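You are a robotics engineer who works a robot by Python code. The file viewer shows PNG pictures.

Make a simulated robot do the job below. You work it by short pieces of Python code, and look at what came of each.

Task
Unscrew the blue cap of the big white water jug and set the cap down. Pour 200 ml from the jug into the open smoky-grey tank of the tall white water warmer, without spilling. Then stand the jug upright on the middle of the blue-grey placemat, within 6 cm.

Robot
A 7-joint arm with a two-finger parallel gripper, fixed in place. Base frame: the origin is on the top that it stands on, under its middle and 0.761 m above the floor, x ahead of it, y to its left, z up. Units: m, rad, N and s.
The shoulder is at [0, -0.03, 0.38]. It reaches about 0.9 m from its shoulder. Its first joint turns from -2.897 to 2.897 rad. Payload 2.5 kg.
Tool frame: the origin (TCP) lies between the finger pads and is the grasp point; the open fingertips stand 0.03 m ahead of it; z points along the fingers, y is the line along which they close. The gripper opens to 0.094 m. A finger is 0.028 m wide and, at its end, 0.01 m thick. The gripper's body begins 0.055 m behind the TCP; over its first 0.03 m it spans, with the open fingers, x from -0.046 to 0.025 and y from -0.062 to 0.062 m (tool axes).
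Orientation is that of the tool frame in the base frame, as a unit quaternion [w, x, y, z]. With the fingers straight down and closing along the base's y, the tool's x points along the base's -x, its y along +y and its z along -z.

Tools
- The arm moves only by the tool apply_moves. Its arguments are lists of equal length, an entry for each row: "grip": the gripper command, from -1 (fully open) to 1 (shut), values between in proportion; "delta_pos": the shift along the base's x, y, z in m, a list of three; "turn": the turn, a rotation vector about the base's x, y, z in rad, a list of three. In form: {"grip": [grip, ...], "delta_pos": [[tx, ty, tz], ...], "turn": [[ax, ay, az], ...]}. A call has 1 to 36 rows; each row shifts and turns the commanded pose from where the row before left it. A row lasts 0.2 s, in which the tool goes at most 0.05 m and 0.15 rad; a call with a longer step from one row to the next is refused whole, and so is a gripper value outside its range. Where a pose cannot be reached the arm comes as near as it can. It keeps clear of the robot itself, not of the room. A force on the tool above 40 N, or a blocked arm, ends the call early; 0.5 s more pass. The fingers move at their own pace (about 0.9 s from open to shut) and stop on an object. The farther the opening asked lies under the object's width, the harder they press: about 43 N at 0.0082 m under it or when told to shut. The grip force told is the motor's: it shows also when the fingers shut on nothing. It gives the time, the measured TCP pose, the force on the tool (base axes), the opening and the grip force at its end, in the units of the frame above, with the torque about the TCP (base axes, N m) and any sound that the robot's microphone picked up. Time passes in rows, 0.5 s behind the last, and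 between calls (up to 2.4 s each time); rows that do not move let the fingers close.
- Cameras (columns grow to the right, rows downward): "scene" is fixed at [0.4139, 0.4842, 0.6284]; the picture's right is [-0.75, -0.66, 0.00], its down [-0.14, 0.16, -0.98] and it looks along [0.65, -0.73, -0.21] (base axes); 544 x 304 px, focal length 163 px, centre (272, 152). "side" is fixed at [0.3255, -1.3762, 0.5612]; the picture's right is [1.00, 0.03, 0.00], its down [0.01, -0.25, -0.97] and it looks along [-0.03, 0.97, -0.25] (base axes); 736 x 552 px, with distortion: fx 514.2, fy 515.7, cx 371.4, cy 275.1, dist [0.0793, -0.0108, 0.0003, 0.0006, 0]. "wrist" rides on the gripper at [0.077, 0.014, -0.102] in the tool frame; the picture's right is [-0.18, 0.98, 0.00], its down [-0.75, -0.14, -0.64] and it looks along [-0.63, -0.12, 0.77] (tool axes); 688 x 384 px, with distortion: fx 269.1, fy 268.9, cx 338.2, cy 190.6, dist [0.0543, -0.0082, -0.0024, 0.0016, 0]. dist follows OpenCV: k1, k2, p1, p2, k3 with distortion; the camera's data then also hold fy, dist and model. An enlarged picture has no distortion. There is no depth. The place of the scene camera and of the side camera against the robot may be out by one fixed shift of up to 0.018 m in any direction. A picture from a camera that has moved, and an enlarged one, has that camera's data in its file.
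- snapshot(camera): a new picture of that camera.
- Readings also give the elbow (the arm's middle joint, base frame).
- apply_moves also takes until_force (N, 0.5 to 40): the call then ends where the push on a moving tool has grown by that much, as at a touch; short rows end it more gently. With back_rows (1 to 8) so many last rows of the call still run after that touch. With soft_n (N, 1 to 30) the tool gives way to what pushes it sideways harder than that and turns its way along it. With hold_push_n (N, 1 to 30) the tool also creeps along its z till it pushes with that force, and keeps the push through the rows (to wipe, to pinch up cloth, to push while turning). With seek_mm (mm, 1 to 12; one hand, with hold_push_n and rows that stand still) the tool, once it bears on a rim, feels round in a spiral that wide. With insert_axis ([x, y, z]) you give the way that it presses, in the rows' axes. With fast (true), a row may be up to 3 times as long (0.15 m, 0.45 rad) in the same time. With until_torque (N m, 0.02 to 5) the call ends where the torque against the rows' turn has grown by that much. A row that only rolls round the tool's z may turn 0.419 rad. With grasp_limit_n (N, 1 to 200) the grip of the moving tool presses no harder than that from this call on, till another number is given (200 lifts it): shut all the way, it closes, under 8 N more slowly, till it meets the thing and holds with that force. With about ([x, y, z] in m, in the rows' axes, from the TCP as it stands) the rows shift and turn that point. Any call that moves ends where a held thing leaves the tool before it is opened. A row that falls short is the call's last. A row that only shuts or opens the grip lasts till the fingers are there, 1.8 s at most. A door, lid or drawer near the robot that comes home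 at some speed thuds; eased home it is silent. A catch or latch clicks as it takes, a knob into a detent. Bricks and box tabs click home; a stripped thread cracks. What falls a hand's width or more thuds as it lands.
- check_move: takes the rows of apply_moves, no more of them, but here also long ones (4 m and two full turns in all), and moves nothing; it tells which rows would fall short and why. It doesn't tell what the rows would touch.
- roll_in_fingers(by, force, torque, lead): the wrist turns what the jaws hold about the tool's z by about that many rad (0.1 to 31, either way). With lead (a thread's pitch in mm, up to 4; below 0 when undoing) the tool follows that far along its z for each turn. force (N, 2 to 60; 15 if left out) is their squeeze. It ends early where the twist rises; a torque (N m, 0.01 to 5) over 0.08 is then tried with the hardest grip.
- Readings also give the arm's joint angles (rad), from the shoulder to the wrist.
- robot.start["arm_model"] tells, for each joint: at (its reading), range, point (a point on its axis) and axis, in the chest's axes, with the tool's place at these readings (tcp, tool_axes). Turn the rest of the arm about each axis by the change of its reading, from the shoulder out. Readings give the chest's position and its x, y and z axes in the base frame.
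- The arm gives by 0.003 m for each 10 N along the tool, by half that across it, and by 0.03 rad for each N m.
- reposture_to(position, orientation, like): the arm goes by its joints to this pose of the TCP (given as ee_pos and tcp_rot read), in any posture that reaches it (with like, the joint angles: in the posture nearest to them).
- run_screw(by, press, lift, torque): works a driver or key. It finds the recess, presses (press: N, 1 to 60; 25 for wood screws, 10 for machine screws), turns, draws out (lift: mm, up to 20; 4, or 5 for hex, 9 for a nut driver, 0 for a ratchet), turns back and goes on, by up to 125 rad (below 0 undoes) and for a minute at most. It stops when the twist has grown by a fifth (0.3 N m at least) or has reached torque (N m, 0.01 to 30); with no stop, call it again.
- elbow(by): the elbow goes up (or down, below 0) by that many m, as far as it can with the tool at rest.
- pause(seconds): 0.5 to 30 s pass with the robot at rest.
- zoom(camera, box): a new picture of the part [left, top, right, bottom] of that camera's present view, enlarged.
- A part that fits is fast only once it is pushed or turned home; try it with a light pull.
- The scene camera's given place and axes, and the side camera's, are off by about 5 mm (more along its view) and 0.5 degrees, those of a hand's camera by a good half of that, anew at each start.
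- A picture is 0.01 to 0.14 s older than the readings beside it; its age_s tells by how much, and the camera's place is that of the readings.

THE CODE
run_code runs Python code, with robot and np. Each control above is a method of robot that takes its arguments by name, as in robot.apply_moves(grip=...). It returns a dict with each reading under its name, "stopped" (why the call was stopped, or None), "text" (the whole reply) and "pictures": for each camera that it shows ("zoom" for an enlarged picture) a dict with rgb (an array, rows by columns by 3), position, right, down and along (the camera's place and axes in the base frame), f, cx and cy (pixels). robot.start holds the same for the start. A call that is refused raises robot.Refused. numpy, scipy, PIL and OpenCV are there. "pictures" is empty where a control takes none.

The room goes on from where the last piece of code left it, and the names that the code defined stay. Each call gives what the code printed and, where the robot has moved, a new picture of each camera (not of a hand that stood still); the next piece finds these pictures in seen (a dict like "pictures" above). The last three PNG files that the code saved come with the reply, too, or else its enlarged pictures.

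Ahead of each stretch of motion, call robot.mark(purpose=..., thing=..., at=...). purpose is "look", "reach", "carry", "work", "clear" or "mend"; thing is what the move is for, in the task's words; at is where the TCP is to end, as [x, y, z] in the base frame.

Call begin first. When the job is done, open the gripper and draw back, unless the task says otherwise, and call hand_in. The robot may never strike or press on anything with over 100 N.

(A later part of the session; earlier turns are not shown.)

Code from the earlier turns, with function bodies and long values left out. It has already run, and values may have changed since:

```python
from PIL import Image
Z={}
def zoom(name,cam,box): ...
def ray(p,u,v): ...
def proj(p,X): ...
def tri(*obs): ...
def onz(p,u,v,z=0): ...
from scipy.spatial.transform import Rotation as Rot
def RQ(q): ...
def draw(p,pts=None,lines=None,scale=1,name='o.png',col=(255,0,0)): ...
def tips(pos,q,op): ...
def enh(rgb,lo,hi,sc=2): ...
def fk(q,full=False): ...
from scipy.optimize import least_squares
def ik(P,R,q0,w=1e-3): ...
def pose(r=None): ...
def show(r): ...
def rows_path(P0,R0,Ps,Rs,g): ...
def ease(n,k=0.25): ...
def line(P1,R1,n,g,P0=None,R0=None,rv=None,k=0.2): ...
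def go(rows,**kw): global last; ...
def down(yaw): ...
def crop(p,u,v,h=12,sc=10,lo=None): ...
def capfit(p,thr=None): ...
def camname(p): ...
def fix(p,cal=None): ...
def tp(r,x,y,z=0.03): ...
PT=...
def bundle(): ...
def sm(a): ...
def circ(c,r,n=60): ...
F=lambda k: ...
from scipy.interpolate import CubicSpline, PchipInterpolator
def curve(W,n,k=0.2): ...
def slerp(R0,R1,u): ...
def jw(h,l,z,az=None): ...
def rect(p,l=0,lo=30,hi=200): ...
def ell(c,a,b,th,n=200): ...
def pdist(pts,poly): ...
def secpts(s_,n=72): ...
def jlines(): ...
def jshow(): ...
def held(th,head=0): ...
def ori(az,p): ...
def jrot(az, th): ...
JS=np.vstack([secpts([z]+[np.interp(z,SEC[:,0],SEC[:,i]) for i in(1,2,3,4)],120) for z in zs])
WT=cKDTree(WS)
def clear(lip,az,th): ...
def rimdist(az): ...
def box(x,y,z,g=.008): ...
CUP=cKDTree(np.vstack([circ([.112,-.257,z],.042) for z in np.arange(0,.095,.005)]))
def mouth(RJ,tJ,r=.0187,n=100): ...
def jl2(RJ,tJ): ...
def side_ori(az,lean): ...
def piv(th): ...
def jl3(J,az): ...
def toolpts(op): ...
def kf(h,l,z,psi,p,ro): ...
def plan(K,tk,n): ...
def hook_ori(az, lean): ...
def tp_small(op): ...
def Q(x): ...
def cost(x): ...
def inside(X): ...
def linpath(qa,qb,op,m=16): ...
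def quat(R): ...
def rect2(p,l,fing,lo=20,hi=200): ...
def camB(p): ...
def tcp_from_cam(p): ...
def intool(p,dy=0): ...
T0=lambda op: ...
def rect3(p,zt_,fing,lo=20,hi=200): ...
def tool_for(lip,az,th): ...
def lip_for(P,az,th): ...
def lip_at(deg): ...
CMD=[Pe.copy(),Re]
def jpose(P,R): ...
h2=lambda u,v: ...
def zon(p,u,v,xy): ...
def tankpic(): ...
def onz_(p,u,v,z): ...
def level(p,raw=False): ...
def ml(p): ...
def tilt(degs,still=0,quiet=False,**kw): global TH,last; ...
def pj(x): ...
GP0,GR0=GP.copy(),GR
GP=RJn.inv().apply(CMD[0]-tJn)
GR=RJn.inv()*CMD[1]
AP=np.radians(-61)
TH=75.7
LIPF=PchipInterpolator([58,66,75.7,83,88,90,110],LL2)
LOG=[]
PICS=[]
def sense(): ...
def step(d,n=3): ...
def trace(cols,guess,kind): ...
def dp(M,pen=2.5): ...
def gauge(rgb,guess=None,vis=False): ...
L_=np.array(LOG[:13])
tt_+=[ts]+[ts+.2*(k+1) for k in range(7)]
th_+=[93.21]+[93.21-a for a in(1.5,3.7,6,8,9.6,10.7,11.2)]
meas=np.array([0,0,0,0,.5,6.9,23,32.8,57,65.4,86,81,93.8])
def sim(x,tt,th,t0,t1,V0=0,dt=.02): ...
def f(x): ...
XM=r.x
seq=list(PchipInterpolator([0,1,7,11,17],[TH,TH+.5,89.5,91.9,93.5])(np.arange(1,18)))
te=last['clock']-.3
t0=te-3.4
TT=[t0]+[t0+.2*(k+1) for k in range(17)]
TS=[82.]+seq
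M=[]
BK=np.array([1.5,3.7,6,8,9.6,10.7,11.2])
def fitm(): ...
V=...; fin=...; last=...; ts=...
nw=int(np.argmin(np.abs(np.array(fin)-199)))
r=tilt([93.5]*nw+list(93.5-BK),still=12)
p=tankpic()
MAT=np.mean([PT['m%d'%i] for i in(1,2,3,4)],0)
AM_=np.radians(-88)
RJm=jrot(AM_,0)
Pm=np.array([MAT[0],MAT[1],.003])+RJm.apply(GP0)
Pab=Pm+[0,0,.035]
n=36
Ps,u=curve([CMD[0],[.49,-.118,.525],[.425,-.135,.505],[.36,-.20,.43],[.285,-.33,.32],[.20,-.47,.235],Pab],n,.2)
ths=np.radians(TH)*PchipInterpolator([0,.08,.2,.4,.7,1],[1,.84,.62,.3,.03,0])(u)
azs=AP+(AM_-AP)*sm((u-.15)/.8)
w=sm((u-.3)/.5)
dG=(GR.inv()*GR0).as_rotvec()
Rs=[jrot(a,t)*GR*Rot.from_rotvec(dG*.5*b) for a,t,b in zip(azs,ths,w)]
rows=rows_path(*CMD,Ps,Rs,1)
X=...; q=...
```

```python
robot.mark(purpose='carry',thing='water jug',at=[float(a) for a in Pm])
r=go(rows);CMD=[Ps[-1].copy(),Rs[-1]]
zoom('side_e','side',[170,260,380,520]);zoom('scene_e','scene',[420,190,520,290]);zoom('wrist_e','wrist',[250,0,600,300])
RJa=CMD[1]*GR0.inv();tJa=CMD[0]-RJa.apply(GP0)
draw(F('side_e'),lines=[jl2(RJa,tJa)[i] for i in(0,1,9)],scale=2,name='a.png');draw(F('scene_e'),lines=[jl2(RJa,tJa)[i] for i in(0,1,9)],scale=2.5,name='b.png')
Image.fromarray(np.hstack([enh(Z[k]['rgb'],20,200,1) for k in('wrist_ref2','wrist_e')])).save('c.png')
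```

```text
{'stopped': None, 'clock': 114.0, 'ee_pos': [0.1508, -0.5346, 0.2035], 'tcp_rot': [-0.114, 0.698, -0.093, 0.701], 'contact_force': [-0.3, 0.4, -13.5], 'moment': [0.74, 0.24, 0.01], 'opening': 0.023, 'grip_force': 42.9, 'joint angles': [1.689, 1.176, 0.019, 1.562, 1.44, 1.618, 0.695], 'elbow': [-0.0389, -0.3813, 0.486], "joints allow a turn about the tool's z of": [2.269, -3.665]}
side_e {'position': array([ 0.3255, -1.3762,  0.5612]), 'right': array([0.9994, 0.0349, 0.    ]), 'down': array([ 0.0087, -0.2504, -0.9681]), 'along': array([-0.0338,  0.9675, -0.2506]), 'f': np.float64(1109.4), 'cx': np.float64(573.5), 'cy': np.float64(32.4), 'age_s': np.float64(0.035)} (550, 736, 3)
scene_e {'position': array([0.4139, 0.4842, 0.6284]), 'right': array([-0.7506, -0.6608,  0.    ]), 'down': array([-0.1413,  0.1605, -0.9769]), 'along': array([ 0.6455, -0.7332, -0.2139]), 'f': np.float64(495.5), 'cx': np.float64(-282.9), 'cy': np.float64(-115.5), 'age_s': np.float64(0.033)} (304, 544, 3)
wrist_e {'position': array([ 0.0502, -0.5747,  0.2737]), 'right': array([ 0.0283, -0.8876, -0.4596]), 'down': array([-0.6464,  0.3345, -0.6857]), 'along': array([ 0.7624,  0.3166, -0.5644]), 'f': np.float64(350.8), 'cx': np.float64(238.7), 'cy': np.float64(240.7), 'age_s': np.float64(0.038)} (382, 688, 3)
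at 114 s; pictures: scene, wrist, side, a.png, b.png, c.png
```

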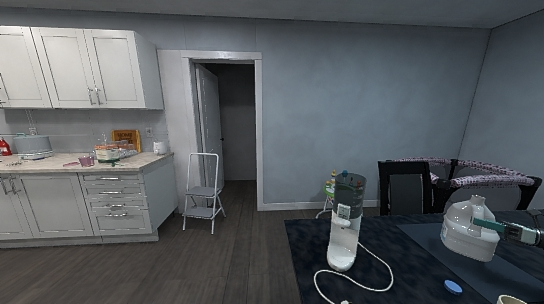

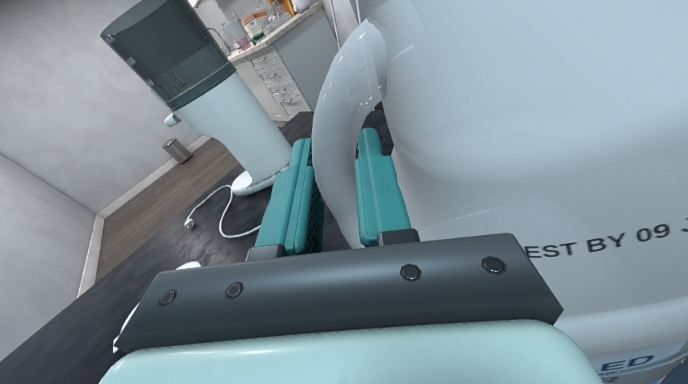

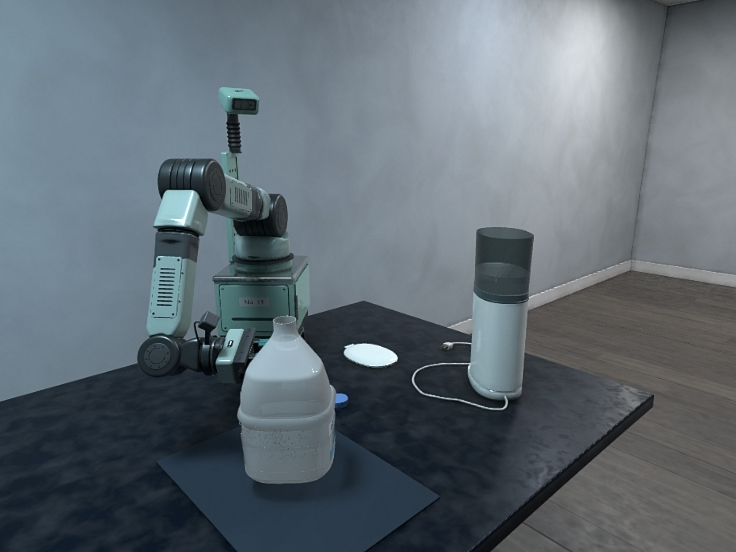

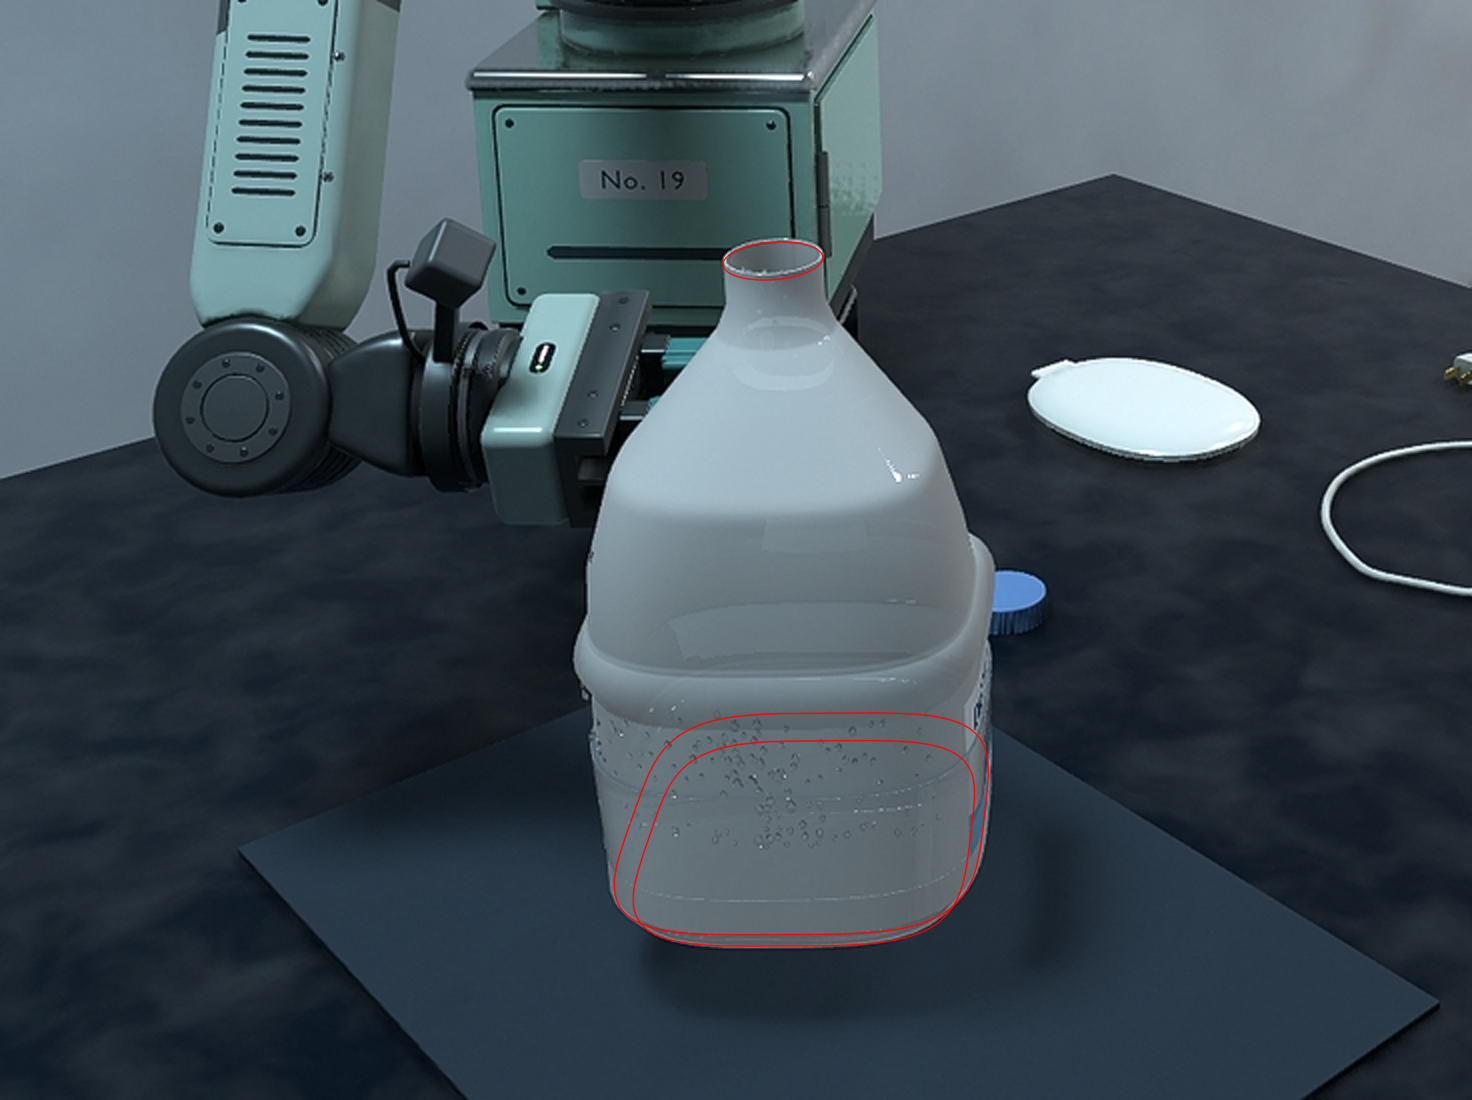

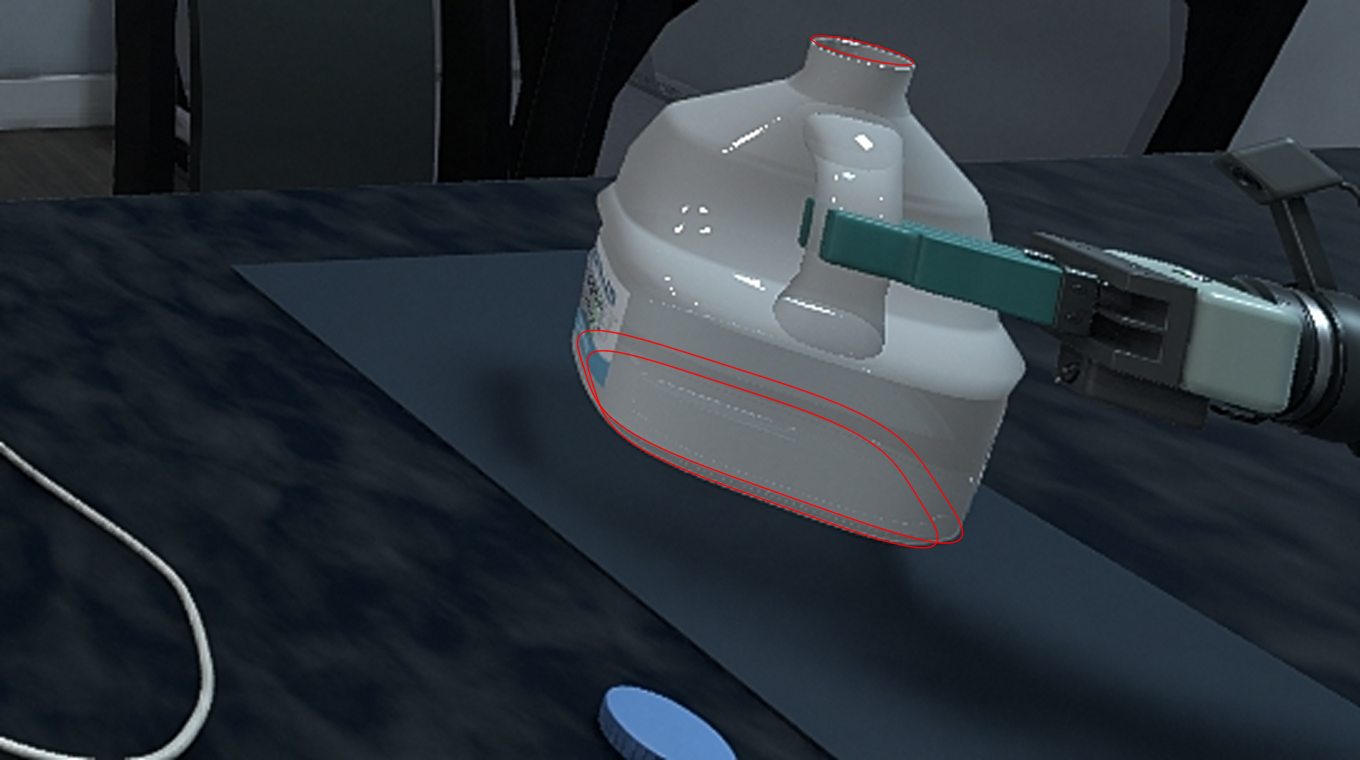

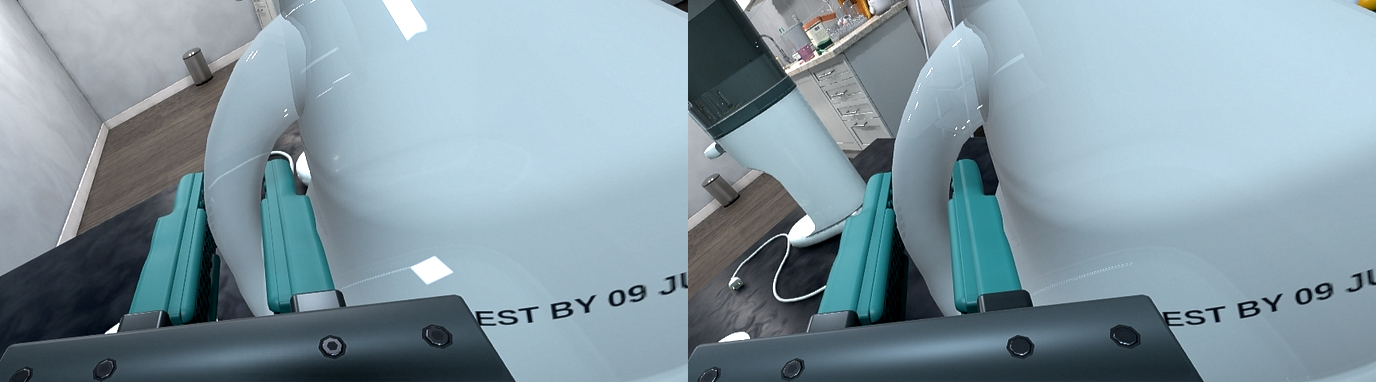

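```python
Rm=RJm*GR0
dz=np.array([.030,.023,.016,.011,.008]);
Ps=[Pm+[0,0,a] for a in dz];Rs=slerp(CMD[1],Rm,[.2,.5,.8,1,1])
robot.mark(purpose='carry',thing='water jug',at=[float(a) for a in Pm])
r=go(rows_path(*CMD,Ps,Rs,1))
r=go(dict(grip=[1.0]*8,delta_pos=[[0,0,-.002]]*8,turn=[[0,0,0]]*8),until_force=11)
zoom('side_e','side',[170,260,380,520]);zoom('wrist_e','wrist',[250,40,430,240])
RJa=RJm;tJa=np.array([MAT[0],MAT[1],.003])
draw(F('side_e'),lines=[jl2(RJa,tJa)[i] for i in(0,1,9)],scale=2,name='a.png')
Image.fromarray(rect3(intool(Z['wrist_e']),.017,T0(.030))).save('b.png')
```

```text
{'stopped': None, 'clock': 115.4, 'ee_pos': [0.1532, -0.535, 0.1754], 'tcp_rot': [-0.096, 0.704, -0.072, 0.7], 'contact_force': [0.7, -0.8, -14.2], 'moment': [0.83, 0.26, 0.01], 'opening': 0.023, 'grip_force': 42.7, 'joint angles': [1.684, 1.244, 0.017, 1.511, 1.431, 1.607, 0.621], 'elbow': [-0.0387, -0.3844, 0.4604], "joints allow a turn about the tool's z of": [2.269, -3.665]}
{'stopped': "stopped in row 6: the force on the tool changed by as much as was asked; the commanded pose now lies on the row's line, as far along as the tool got", 'clock': 117.1, 'ee_pos': [0.1512, -0.5351, 0.1709], 'tcp_rot': [-0.097, 0.702, -0.071, 0.702], 'contact_force': [0.0, -0.5, -7.6], 'moment': [0.77, 0.28, 0.01], 'opening': 0.023, 'grip_force': 42.8, 'joint angles': [1.688, 1.257, 0.019, 1.503, 1.429, 1.611, 0.62], 'elbow': [-0.0403, -0.3852, 0.4559], "joints allow a turn about the tool's z of": [2.269, -3.665], 'stopped in row 6': "the force on the tool changed by as much as was asked; the commanded pose now lies on the row's line, as far along as the tool got"}
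side_e {'position': array([ 0.3255, -1.3762,  0.5612]), 'right': array([0.9994, 0.0349, 0.    ]), 'down': array([ 0.0087, -0.2504, -0.9681]), 'along': array([-0.0338,  0.9675, -0.2506]), 'f': np.float64(1109.4), 'cx': np.float64(573.5), 'cy': np.float64(32.4), 'age_s': np.float64(0.039)} (550, 736, 3)
wrist_e {'position': array([ 0.0522, -0.5718,  0.2432]), 'right': array([ 0.0345, -0.9118, -0.409 ]), 'down': array([-0.6503,  0.2903, -0.7021]), 'along': array([ 0.7589,  0.2902, -0.5829]), 'f': np.float64(521.5), 'cx': np.float64(340.8), 'cy': np.float64(286.3), 'age_s': np.float64(0.041)} (382, 688, 3)
at 117 s; pictures: scene, wrist, side, a.png, b.png
```

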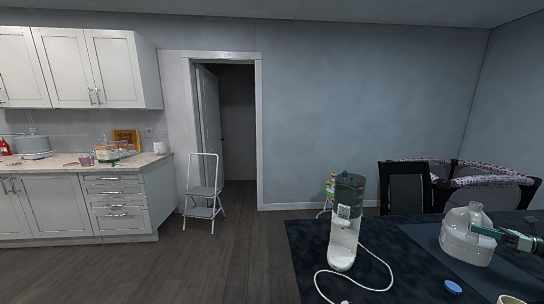

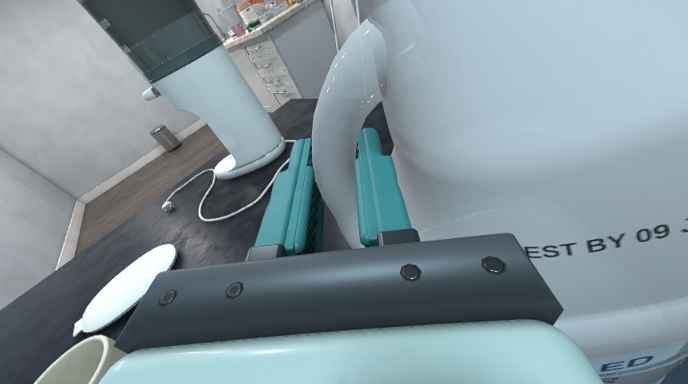

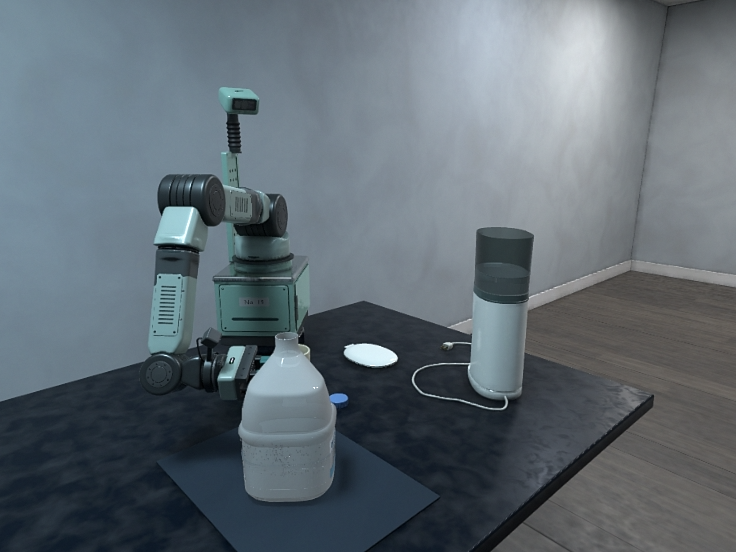

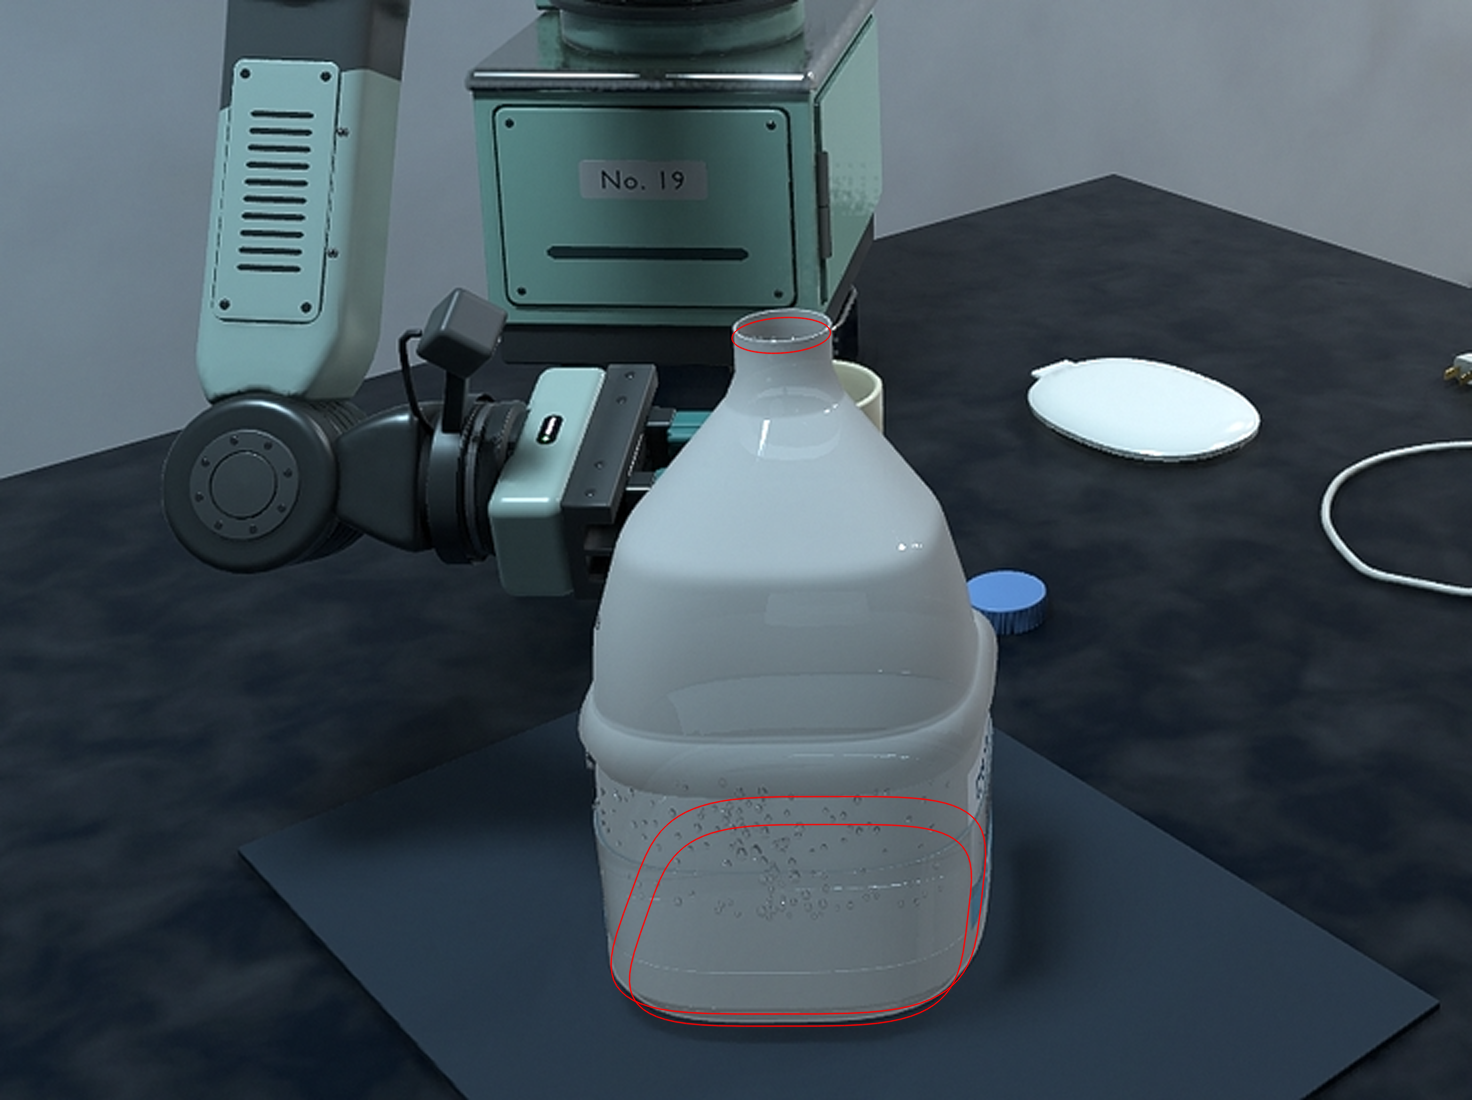

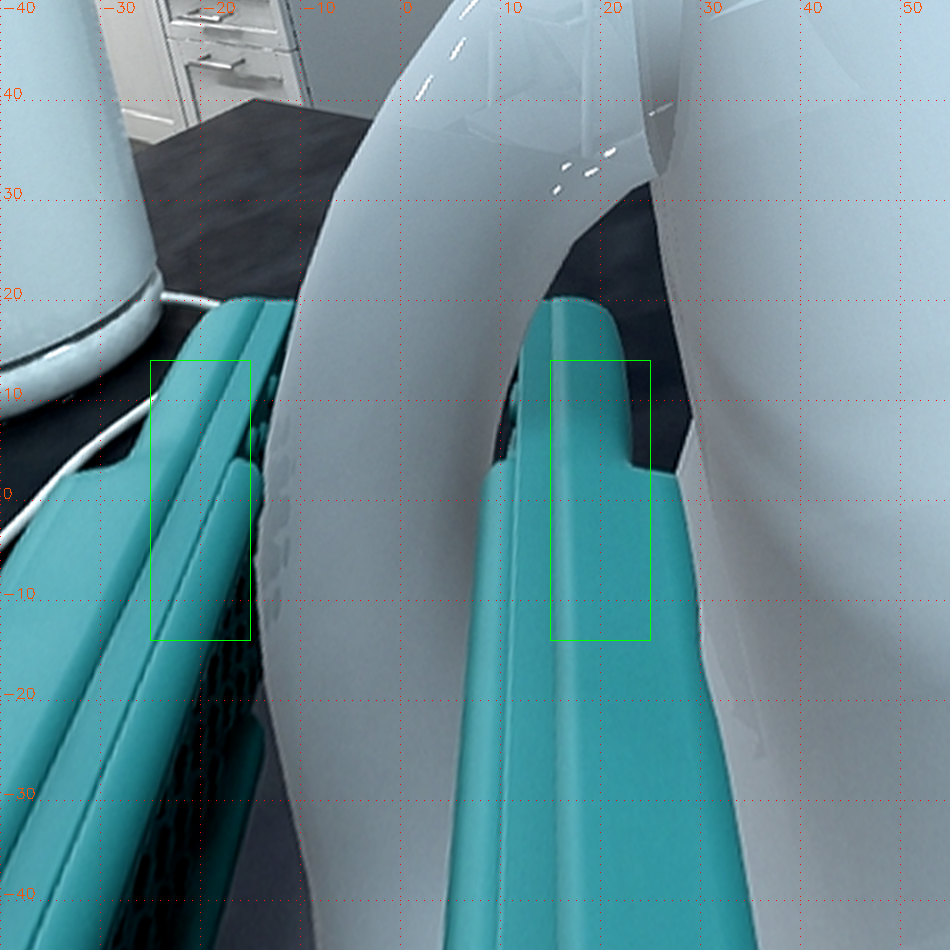

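```python
dm=np.array([np.cos(AM_),np.sin(AM_),0]);axf=np.cross([0,0,1],dm)
st=[list(map(float,dm*.167*.011+[0,0,-.0007]))]*2+[[0,0,0]]*2
r=go(dict(grip=[1.0]*4,delta_pos=st,turn=[list(map(float,axf*.011))]*2+[[0,0,0]]*2))
```

```text
{'stopped': None, 'clock': 117.9, 'ee_pos': [0.1526, -0.5377, 0.1716], 'tcp_rot': [-0.105, 0.702, -0.077, 0.7], 'contact_force': [-0.1, 1.6, -5.6], 'mean force': [-0.26, 1.28, -5.24], 'moment': [0.97, 0.29, 0.0], 'opening': 0.023, 'grip_force': 43.0, 'joint angles': [1.684, 1.26, 0.019, 1.487, 1.431, 1.611, 0.651], 'elbow': [-0.0384, -0.3862, 0.4574], "joints allow a turn about the tool's z of": [2.269, -3.665]}
at 118 s; pictures: scene, wrist, side
```

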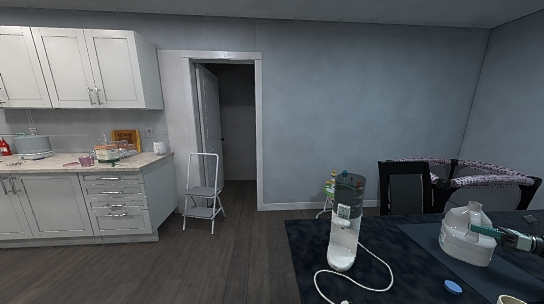

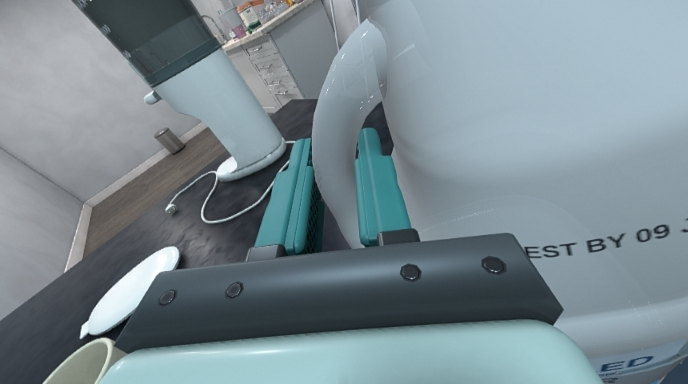

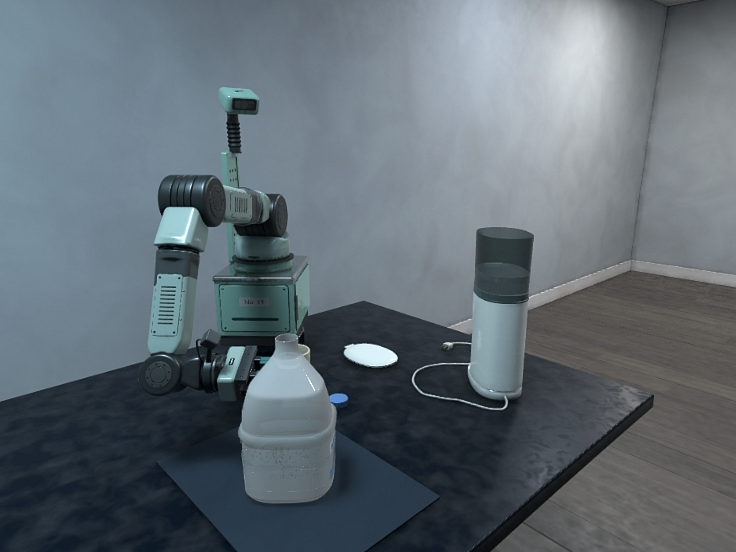

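```python
print(last['ee_pos'], last['tcp_rot'], last.get('force'), last['text'])
s=robot.snapshot(camera='side'); w=robot.snapshot(camera='wrist'); sc=robot.snapshot(camera='scene')
from PIL import Image
Image.fromarray(s['pictures']['side']['rgb']).save('a_side.png')
Image.fromarray(w['pictures']['wrist']['rgb']).save('a_wrist.png')
Image.fromarray(sc['pictures']['scene']['rgb']).save('a_scene.png')
```

```text
[0.1526, -0.5377, 0.1716] [-0.105, 0.702, -0.077, 0.7] None clock: 117.9
ee_pos: [0.1526, -0.5377, 0.1716]
tcp_rot: [-0.105, 0.702, -0.077, 0.7]
contact_force: [-0.1, 1.6, -5.6]
mean force: [-0.26, 1.28, -5.24]
moment: [0.97, 0.29, 0.0]
opening: 0.023
grip_force: 43.0
joint angles: [1.684, 1.26, 0.019, 1.487, 1.431, 1.611, 0.651]
elbow: [-0.0384, -0.3862, 0.4574]
joints allow a turn about the tool's z of: [2.269, -3.665]
chest position: [0.001, -0.0012, 0.3797]
chest axes: [[1.0, 0.0, 0.0], [0.0, 1.0, 0.0001], [0.0, -0.0001, 1.0]]
at 118 s; pictures: a_side.png, a_wrist.png, a_scene.png
```

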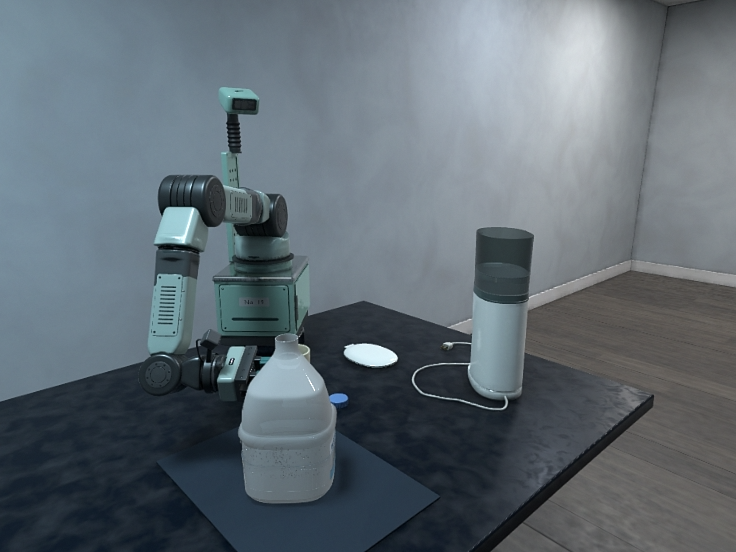

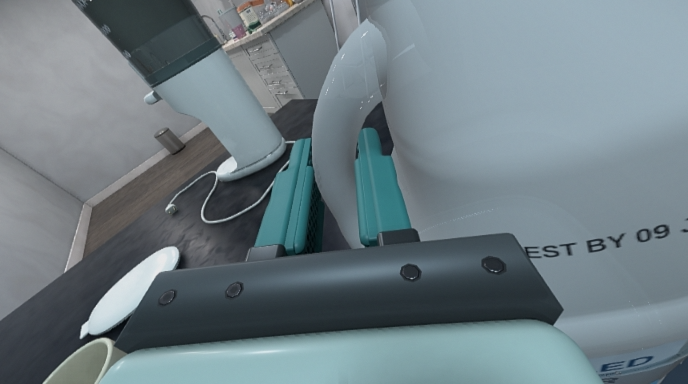

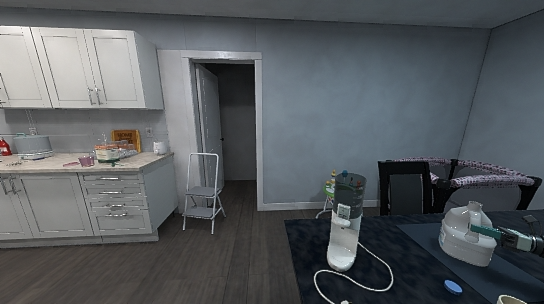

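```python
zoom('sb','side',[215,320,375,520])
zoom('scb','scene',[425,190,525,280])
zoom('wrist_e','wrist',[250,40,430,240])
for n in ('sb','scb','wrist_e'): Image.fromarray(Z[n]['rgb']).save('b_'+n+'.png')
print(dm, axf, MAT)
```

```text
sb {'position': array([ 0.3255, -1.3762,  0.5612]), 'right': array([0.9994, 0.0349, 0.    ]), 'down': array([ 0.0087, -0.2504, -0.9681]), 'along': array([-0.0338,  0.9675, -0.2506]), 'f': np.float64(1446.8), 'cx': np.float64(581.3), 'cy': np.float64(-125.1), 'age_s': np.float64(0.044)} (550, 736, 3)
scb {'position': array([0.4139, 0.4842, 0.6284]), 'right': array([-0.7506, -0.6608,  0.    ]), 'down': array([-0.1413,  0.1605, -0.9769]), 'along': array([ 0.6455, -0.7332, -0.2139]), 'f': np.float64(550.6), 'cx': np.float64(-374.8), 'cy': np.float64(-128.4), 'age_s': np.float64(0.042)} (304, 544, 3)
wrist_e {'position': array([ 0.052 , -0.577 ,  0.2431]), 'right': array([ 0.0332, -0.9015, -0.4316]), 'down': array([-0.6544,  0.3068, -0.6911]), 'along': array([ 0.7554,  0.3054, -0.5797]), 'f': np.float64(521.5), 'cx': np.float64(340.8), 'cy': np.float64(286.3), 'age_s': np.float64(0.046)} (382, 688, 3)
[ 0.0349 -0.9994  0.    ] [ 0.9994  0.0349 -0.    ] [ 0.1703 -0.5958  0.002 ]
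at 118 s; pictures: b_sb.png, b_scb.png, b_wrist_e.png
```

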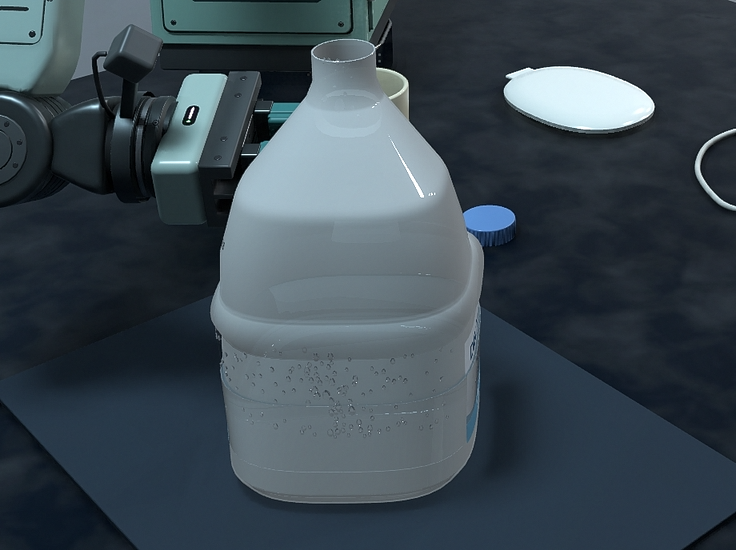

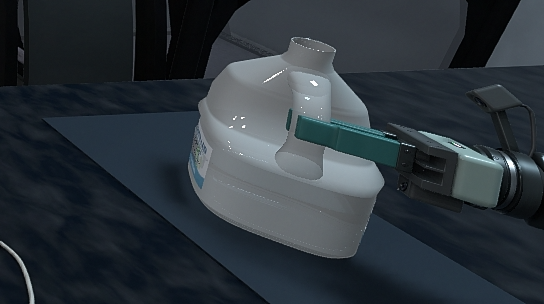

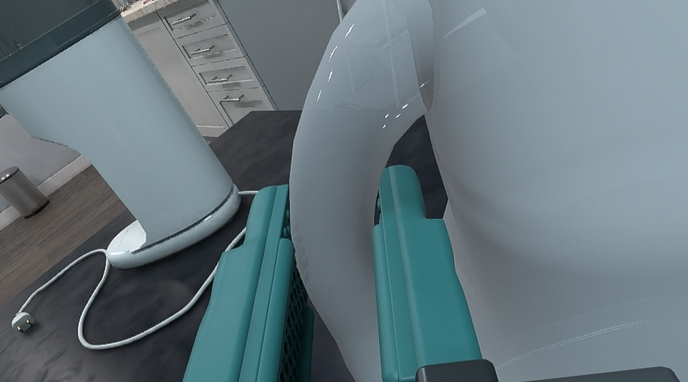

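```python
P,R=pose()
robot.mark(purpose='clear',thing='water jug',at=[float(x) for x in P+dm*.002])
d=(dm*.167*.006+np.array([0,0,-.0004])).tolist(); t=(axf*.006).tolist()
go(dict(grip=[1,1,.42,.34,.34],delta_pos=[d,d,[0,0,0],[0,0,0],[0,0,0]],turn=[t,t,[0,0,0],[0,0,0],[0,0,0]]))
zoom('wrist_e','wrist',[250,40,430,240])
zoom('sb2','side',[215,320,375,520])
op=last['opening']
Image.fromarray(Z['wrist_e']['rgb']).save('c_w.png')
Image.fromarray(rect3(intool(Z['wrist_e']),.017,T0(op))).save('c_r.png')
Image.fromarray(Z['sb2']['rgb']).save('c_s.png')
```

```text
{'stopped': None, 'clock': 119.2, 'ee_pos': [0.154, -0.5419, 0.1706], 'tcp_rot': [-0.106, 0.702, -0.079, 0.7], 'contact_force': [-0.6, 0.6, 0.5], 'mean force': [0.06, 0.79, 0.38], 'moment': [-0.06, -0.01, -0.03], 'opening': 0.031, 'grip_force': 0.1, 'joint angles': [1.684, 1.269, 0.019, 1.47, 1.431, 1.613, 0.663], 'elbow': [-0.0415, -0.3859, 0.4572], "joints allow a turn about the tool's z of": [2.269, -3.665]}
wrist_e {'position': array([ 0.0515, -0.5805,  0.2409]), 'right': array([ 0.0346, -0.9015, -0.4314]), 'down': array([-0.6522,  0.3067, -0.6933]), 'along': array([ 0.7573,  0.3053, -0.5773]), 'f': np.float64(521.5), 'cx': np.float64(340.8), 'cy': np.float64(286.3), 'age_s': np.float64(0.043)} (382, 688, 3)
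sb2 {'position': array([ 0.3255, -1.3762,  0.5612]), 'right': array([0.9994, 0.0349, 0.    ]), 'down': array([ 0.0087, -0.2504, -0.9681]), 'along': array([-0.0338,  0.9675, -0.2506]), 'f': np.float64(1446.8), 'cx': np.float64(581.3), 'cy': np.float64(-125.1), 'age_s': np.float64(0.041)} (550, 736, 3)
at 119 s; pictures: scene, wrist, side, c_w.png, c_r.png, c_s.png
```

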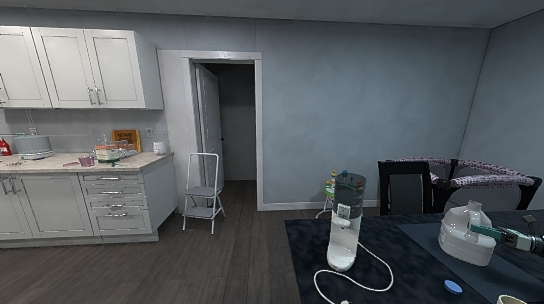

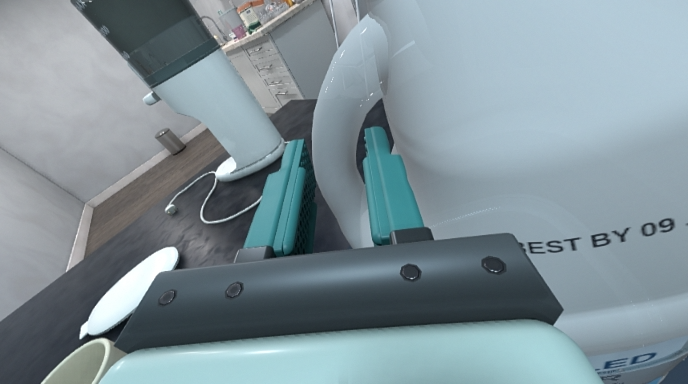

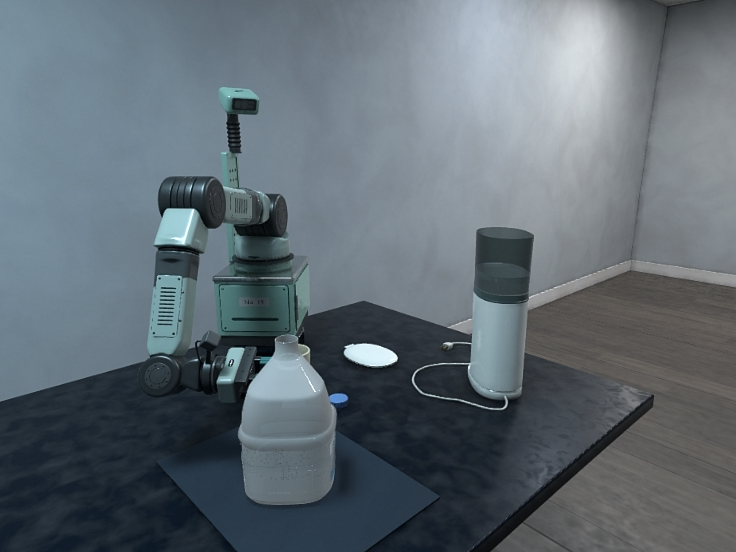

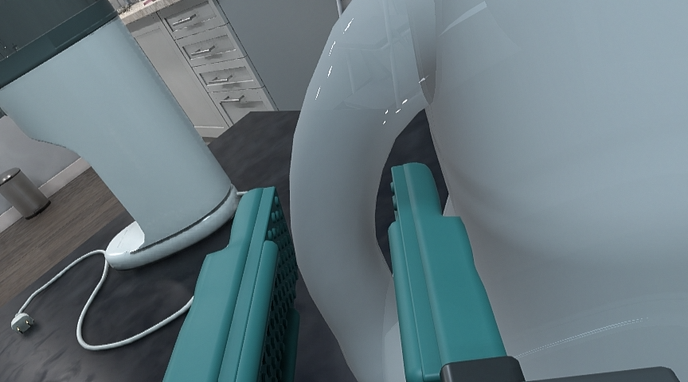

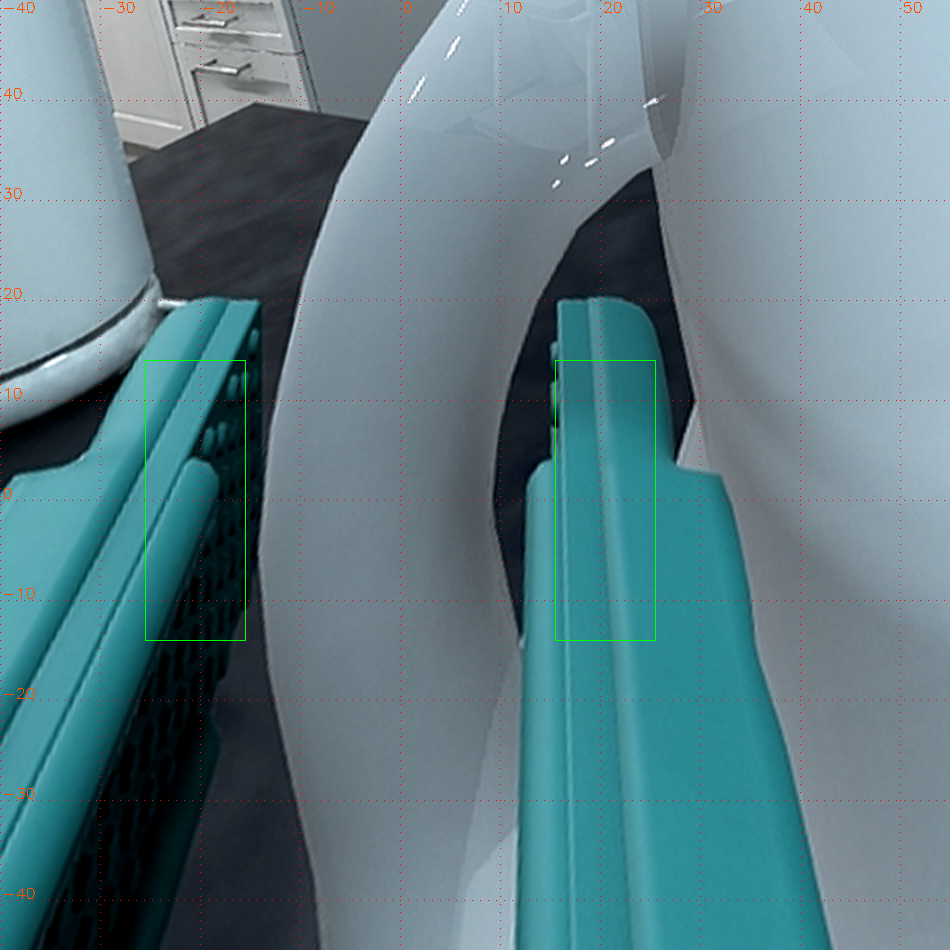

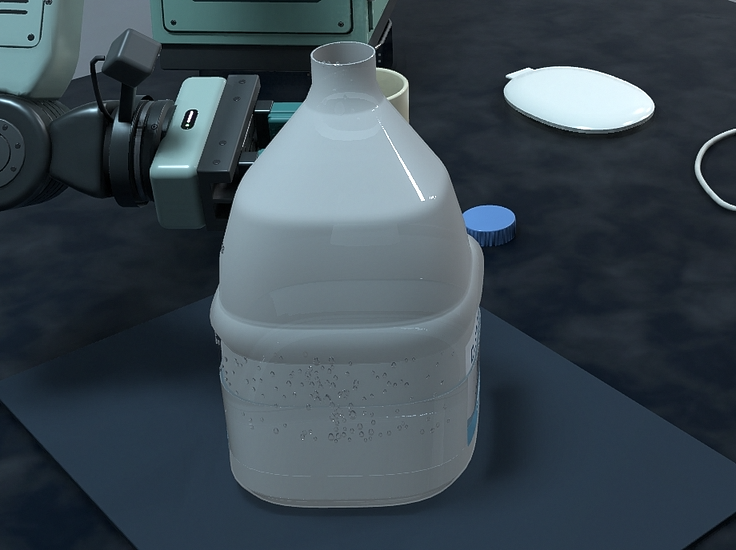

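```python
P,R=pose()
tz=R[:,2] if isinstance(R,np.ndarray) else R.as_matrix()[:,2]
print(tz)
b=-tz; up=np.array([0,0,1.]); away=-dm
steps=[b*.006,b*.012,b*.018,b*.022,b*.022+up*.004+away*.003,b*.018+up*.015+away*.009,b*.012+up*.026+away*.014,b*.006+up*.03+away*.015,b*.002+up*.024+away*.011,up*.011+away*.005]
grips=[.34,.34,.34,.34,.34,.1,-.4,-.9,-1,-1]
rows=dict(grip=grips,delta_pos=[s.tolist() for s in steps],turn=[[0,0,0]]*len(steps))
end=P+sum(steps);print(end)
print(robot.check_move(**rows)['text'])
```

```text
[0.9993 0.0382 0.0022]
[ 0.0341 -0.4894  0.2803]
every row is in reach
at 119 s; pictures: scene, wrist, side
```

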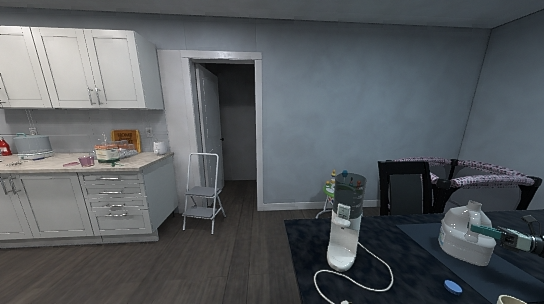

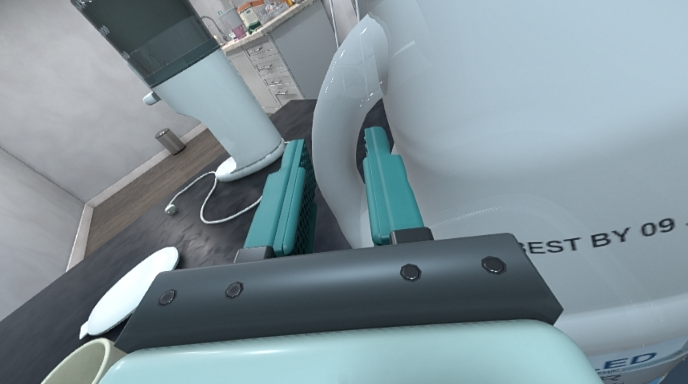

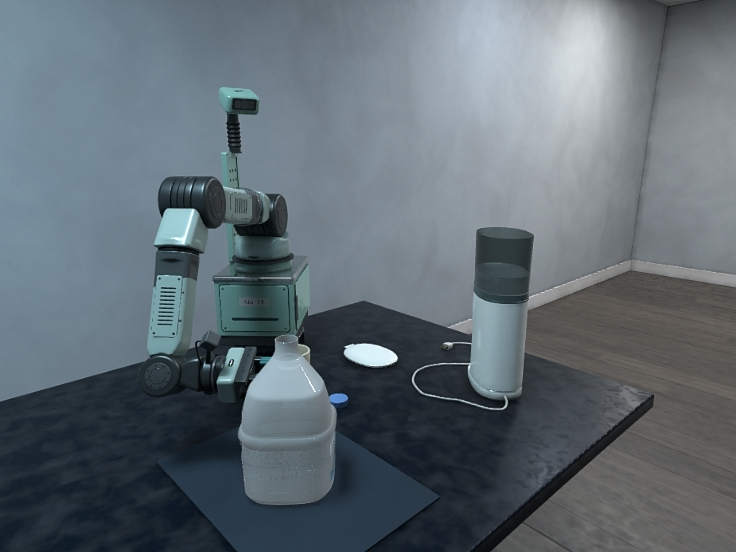

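```python
robot.mark(purpose='clear',thing='water jug',at=[float(x) for x in end])
go(rows)
zoom('sb3','side',[150,310,450,550])
zoom('tank_end','side',[440,215,570,420])
Image.fromarray(Z['sb3']['rgb']).save('d_s.png')
Image.fromarray(Z['tank_end']['rgb']).save('d_t.png')
print(ml(tankpic()))
```

```text
{'stopped': None, 'clock': 121.8, 'ee_pos': [0.0314, -0.4879, 0.2799], 'tcp_rot': [-0.106, 0.703, -0.081, 0.699], 'contact_force': [0.1, -0.3, -0.4], 'moment': [0.01, -0.01, 0.02], 'opening': 0.094, 'grip_force': 0.0, 'joint angles': [1.899, 0.97, -0.037, 1.728, 1.232, 1.758, 0.67], 'elbow': [-0.1048, -0.3362, 0.5544], "joints allow a turn about the tool's z of": [2.269, -5.061]}
sb3 {'position': array([ 0.3255, -1.3762,  0.5612]), 'right': array([0.9994, 0.0349, 0.    ]), 'down': array([ 0.0087, -0.2504, -0.9681]), 'along': array([-0.0338,  0.9675, -0.2506]), 'f': np.float64(1210.2), 'cx': np.float64(532.8), 'cy': np.float64(-80.7), 'age_s': np.float64(0.036)} (550, 736, 3)
tank_end {'position': array([ 0.3255, -1.3762,  0.5612]), 'right': array([0.9994, 0.0349, 0.    ]), 'down': array([ 0.0087, -0.2504, -0.9681]), 'along': array([-0.0338,  0.9675, -0.2506]), 'f': np.float64(1393.2), 'cx': np.float64(10.0), 'cy': np.float64(162.0), 'age_s': np.float64(0.036)} (550, 736, 3)
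(np.float64(195.79457960242343), np.float32(12.0), np.float32(0.84012675))
at 122 s; pictures: scene, wrist, side, d_s.png, d_t.png
```

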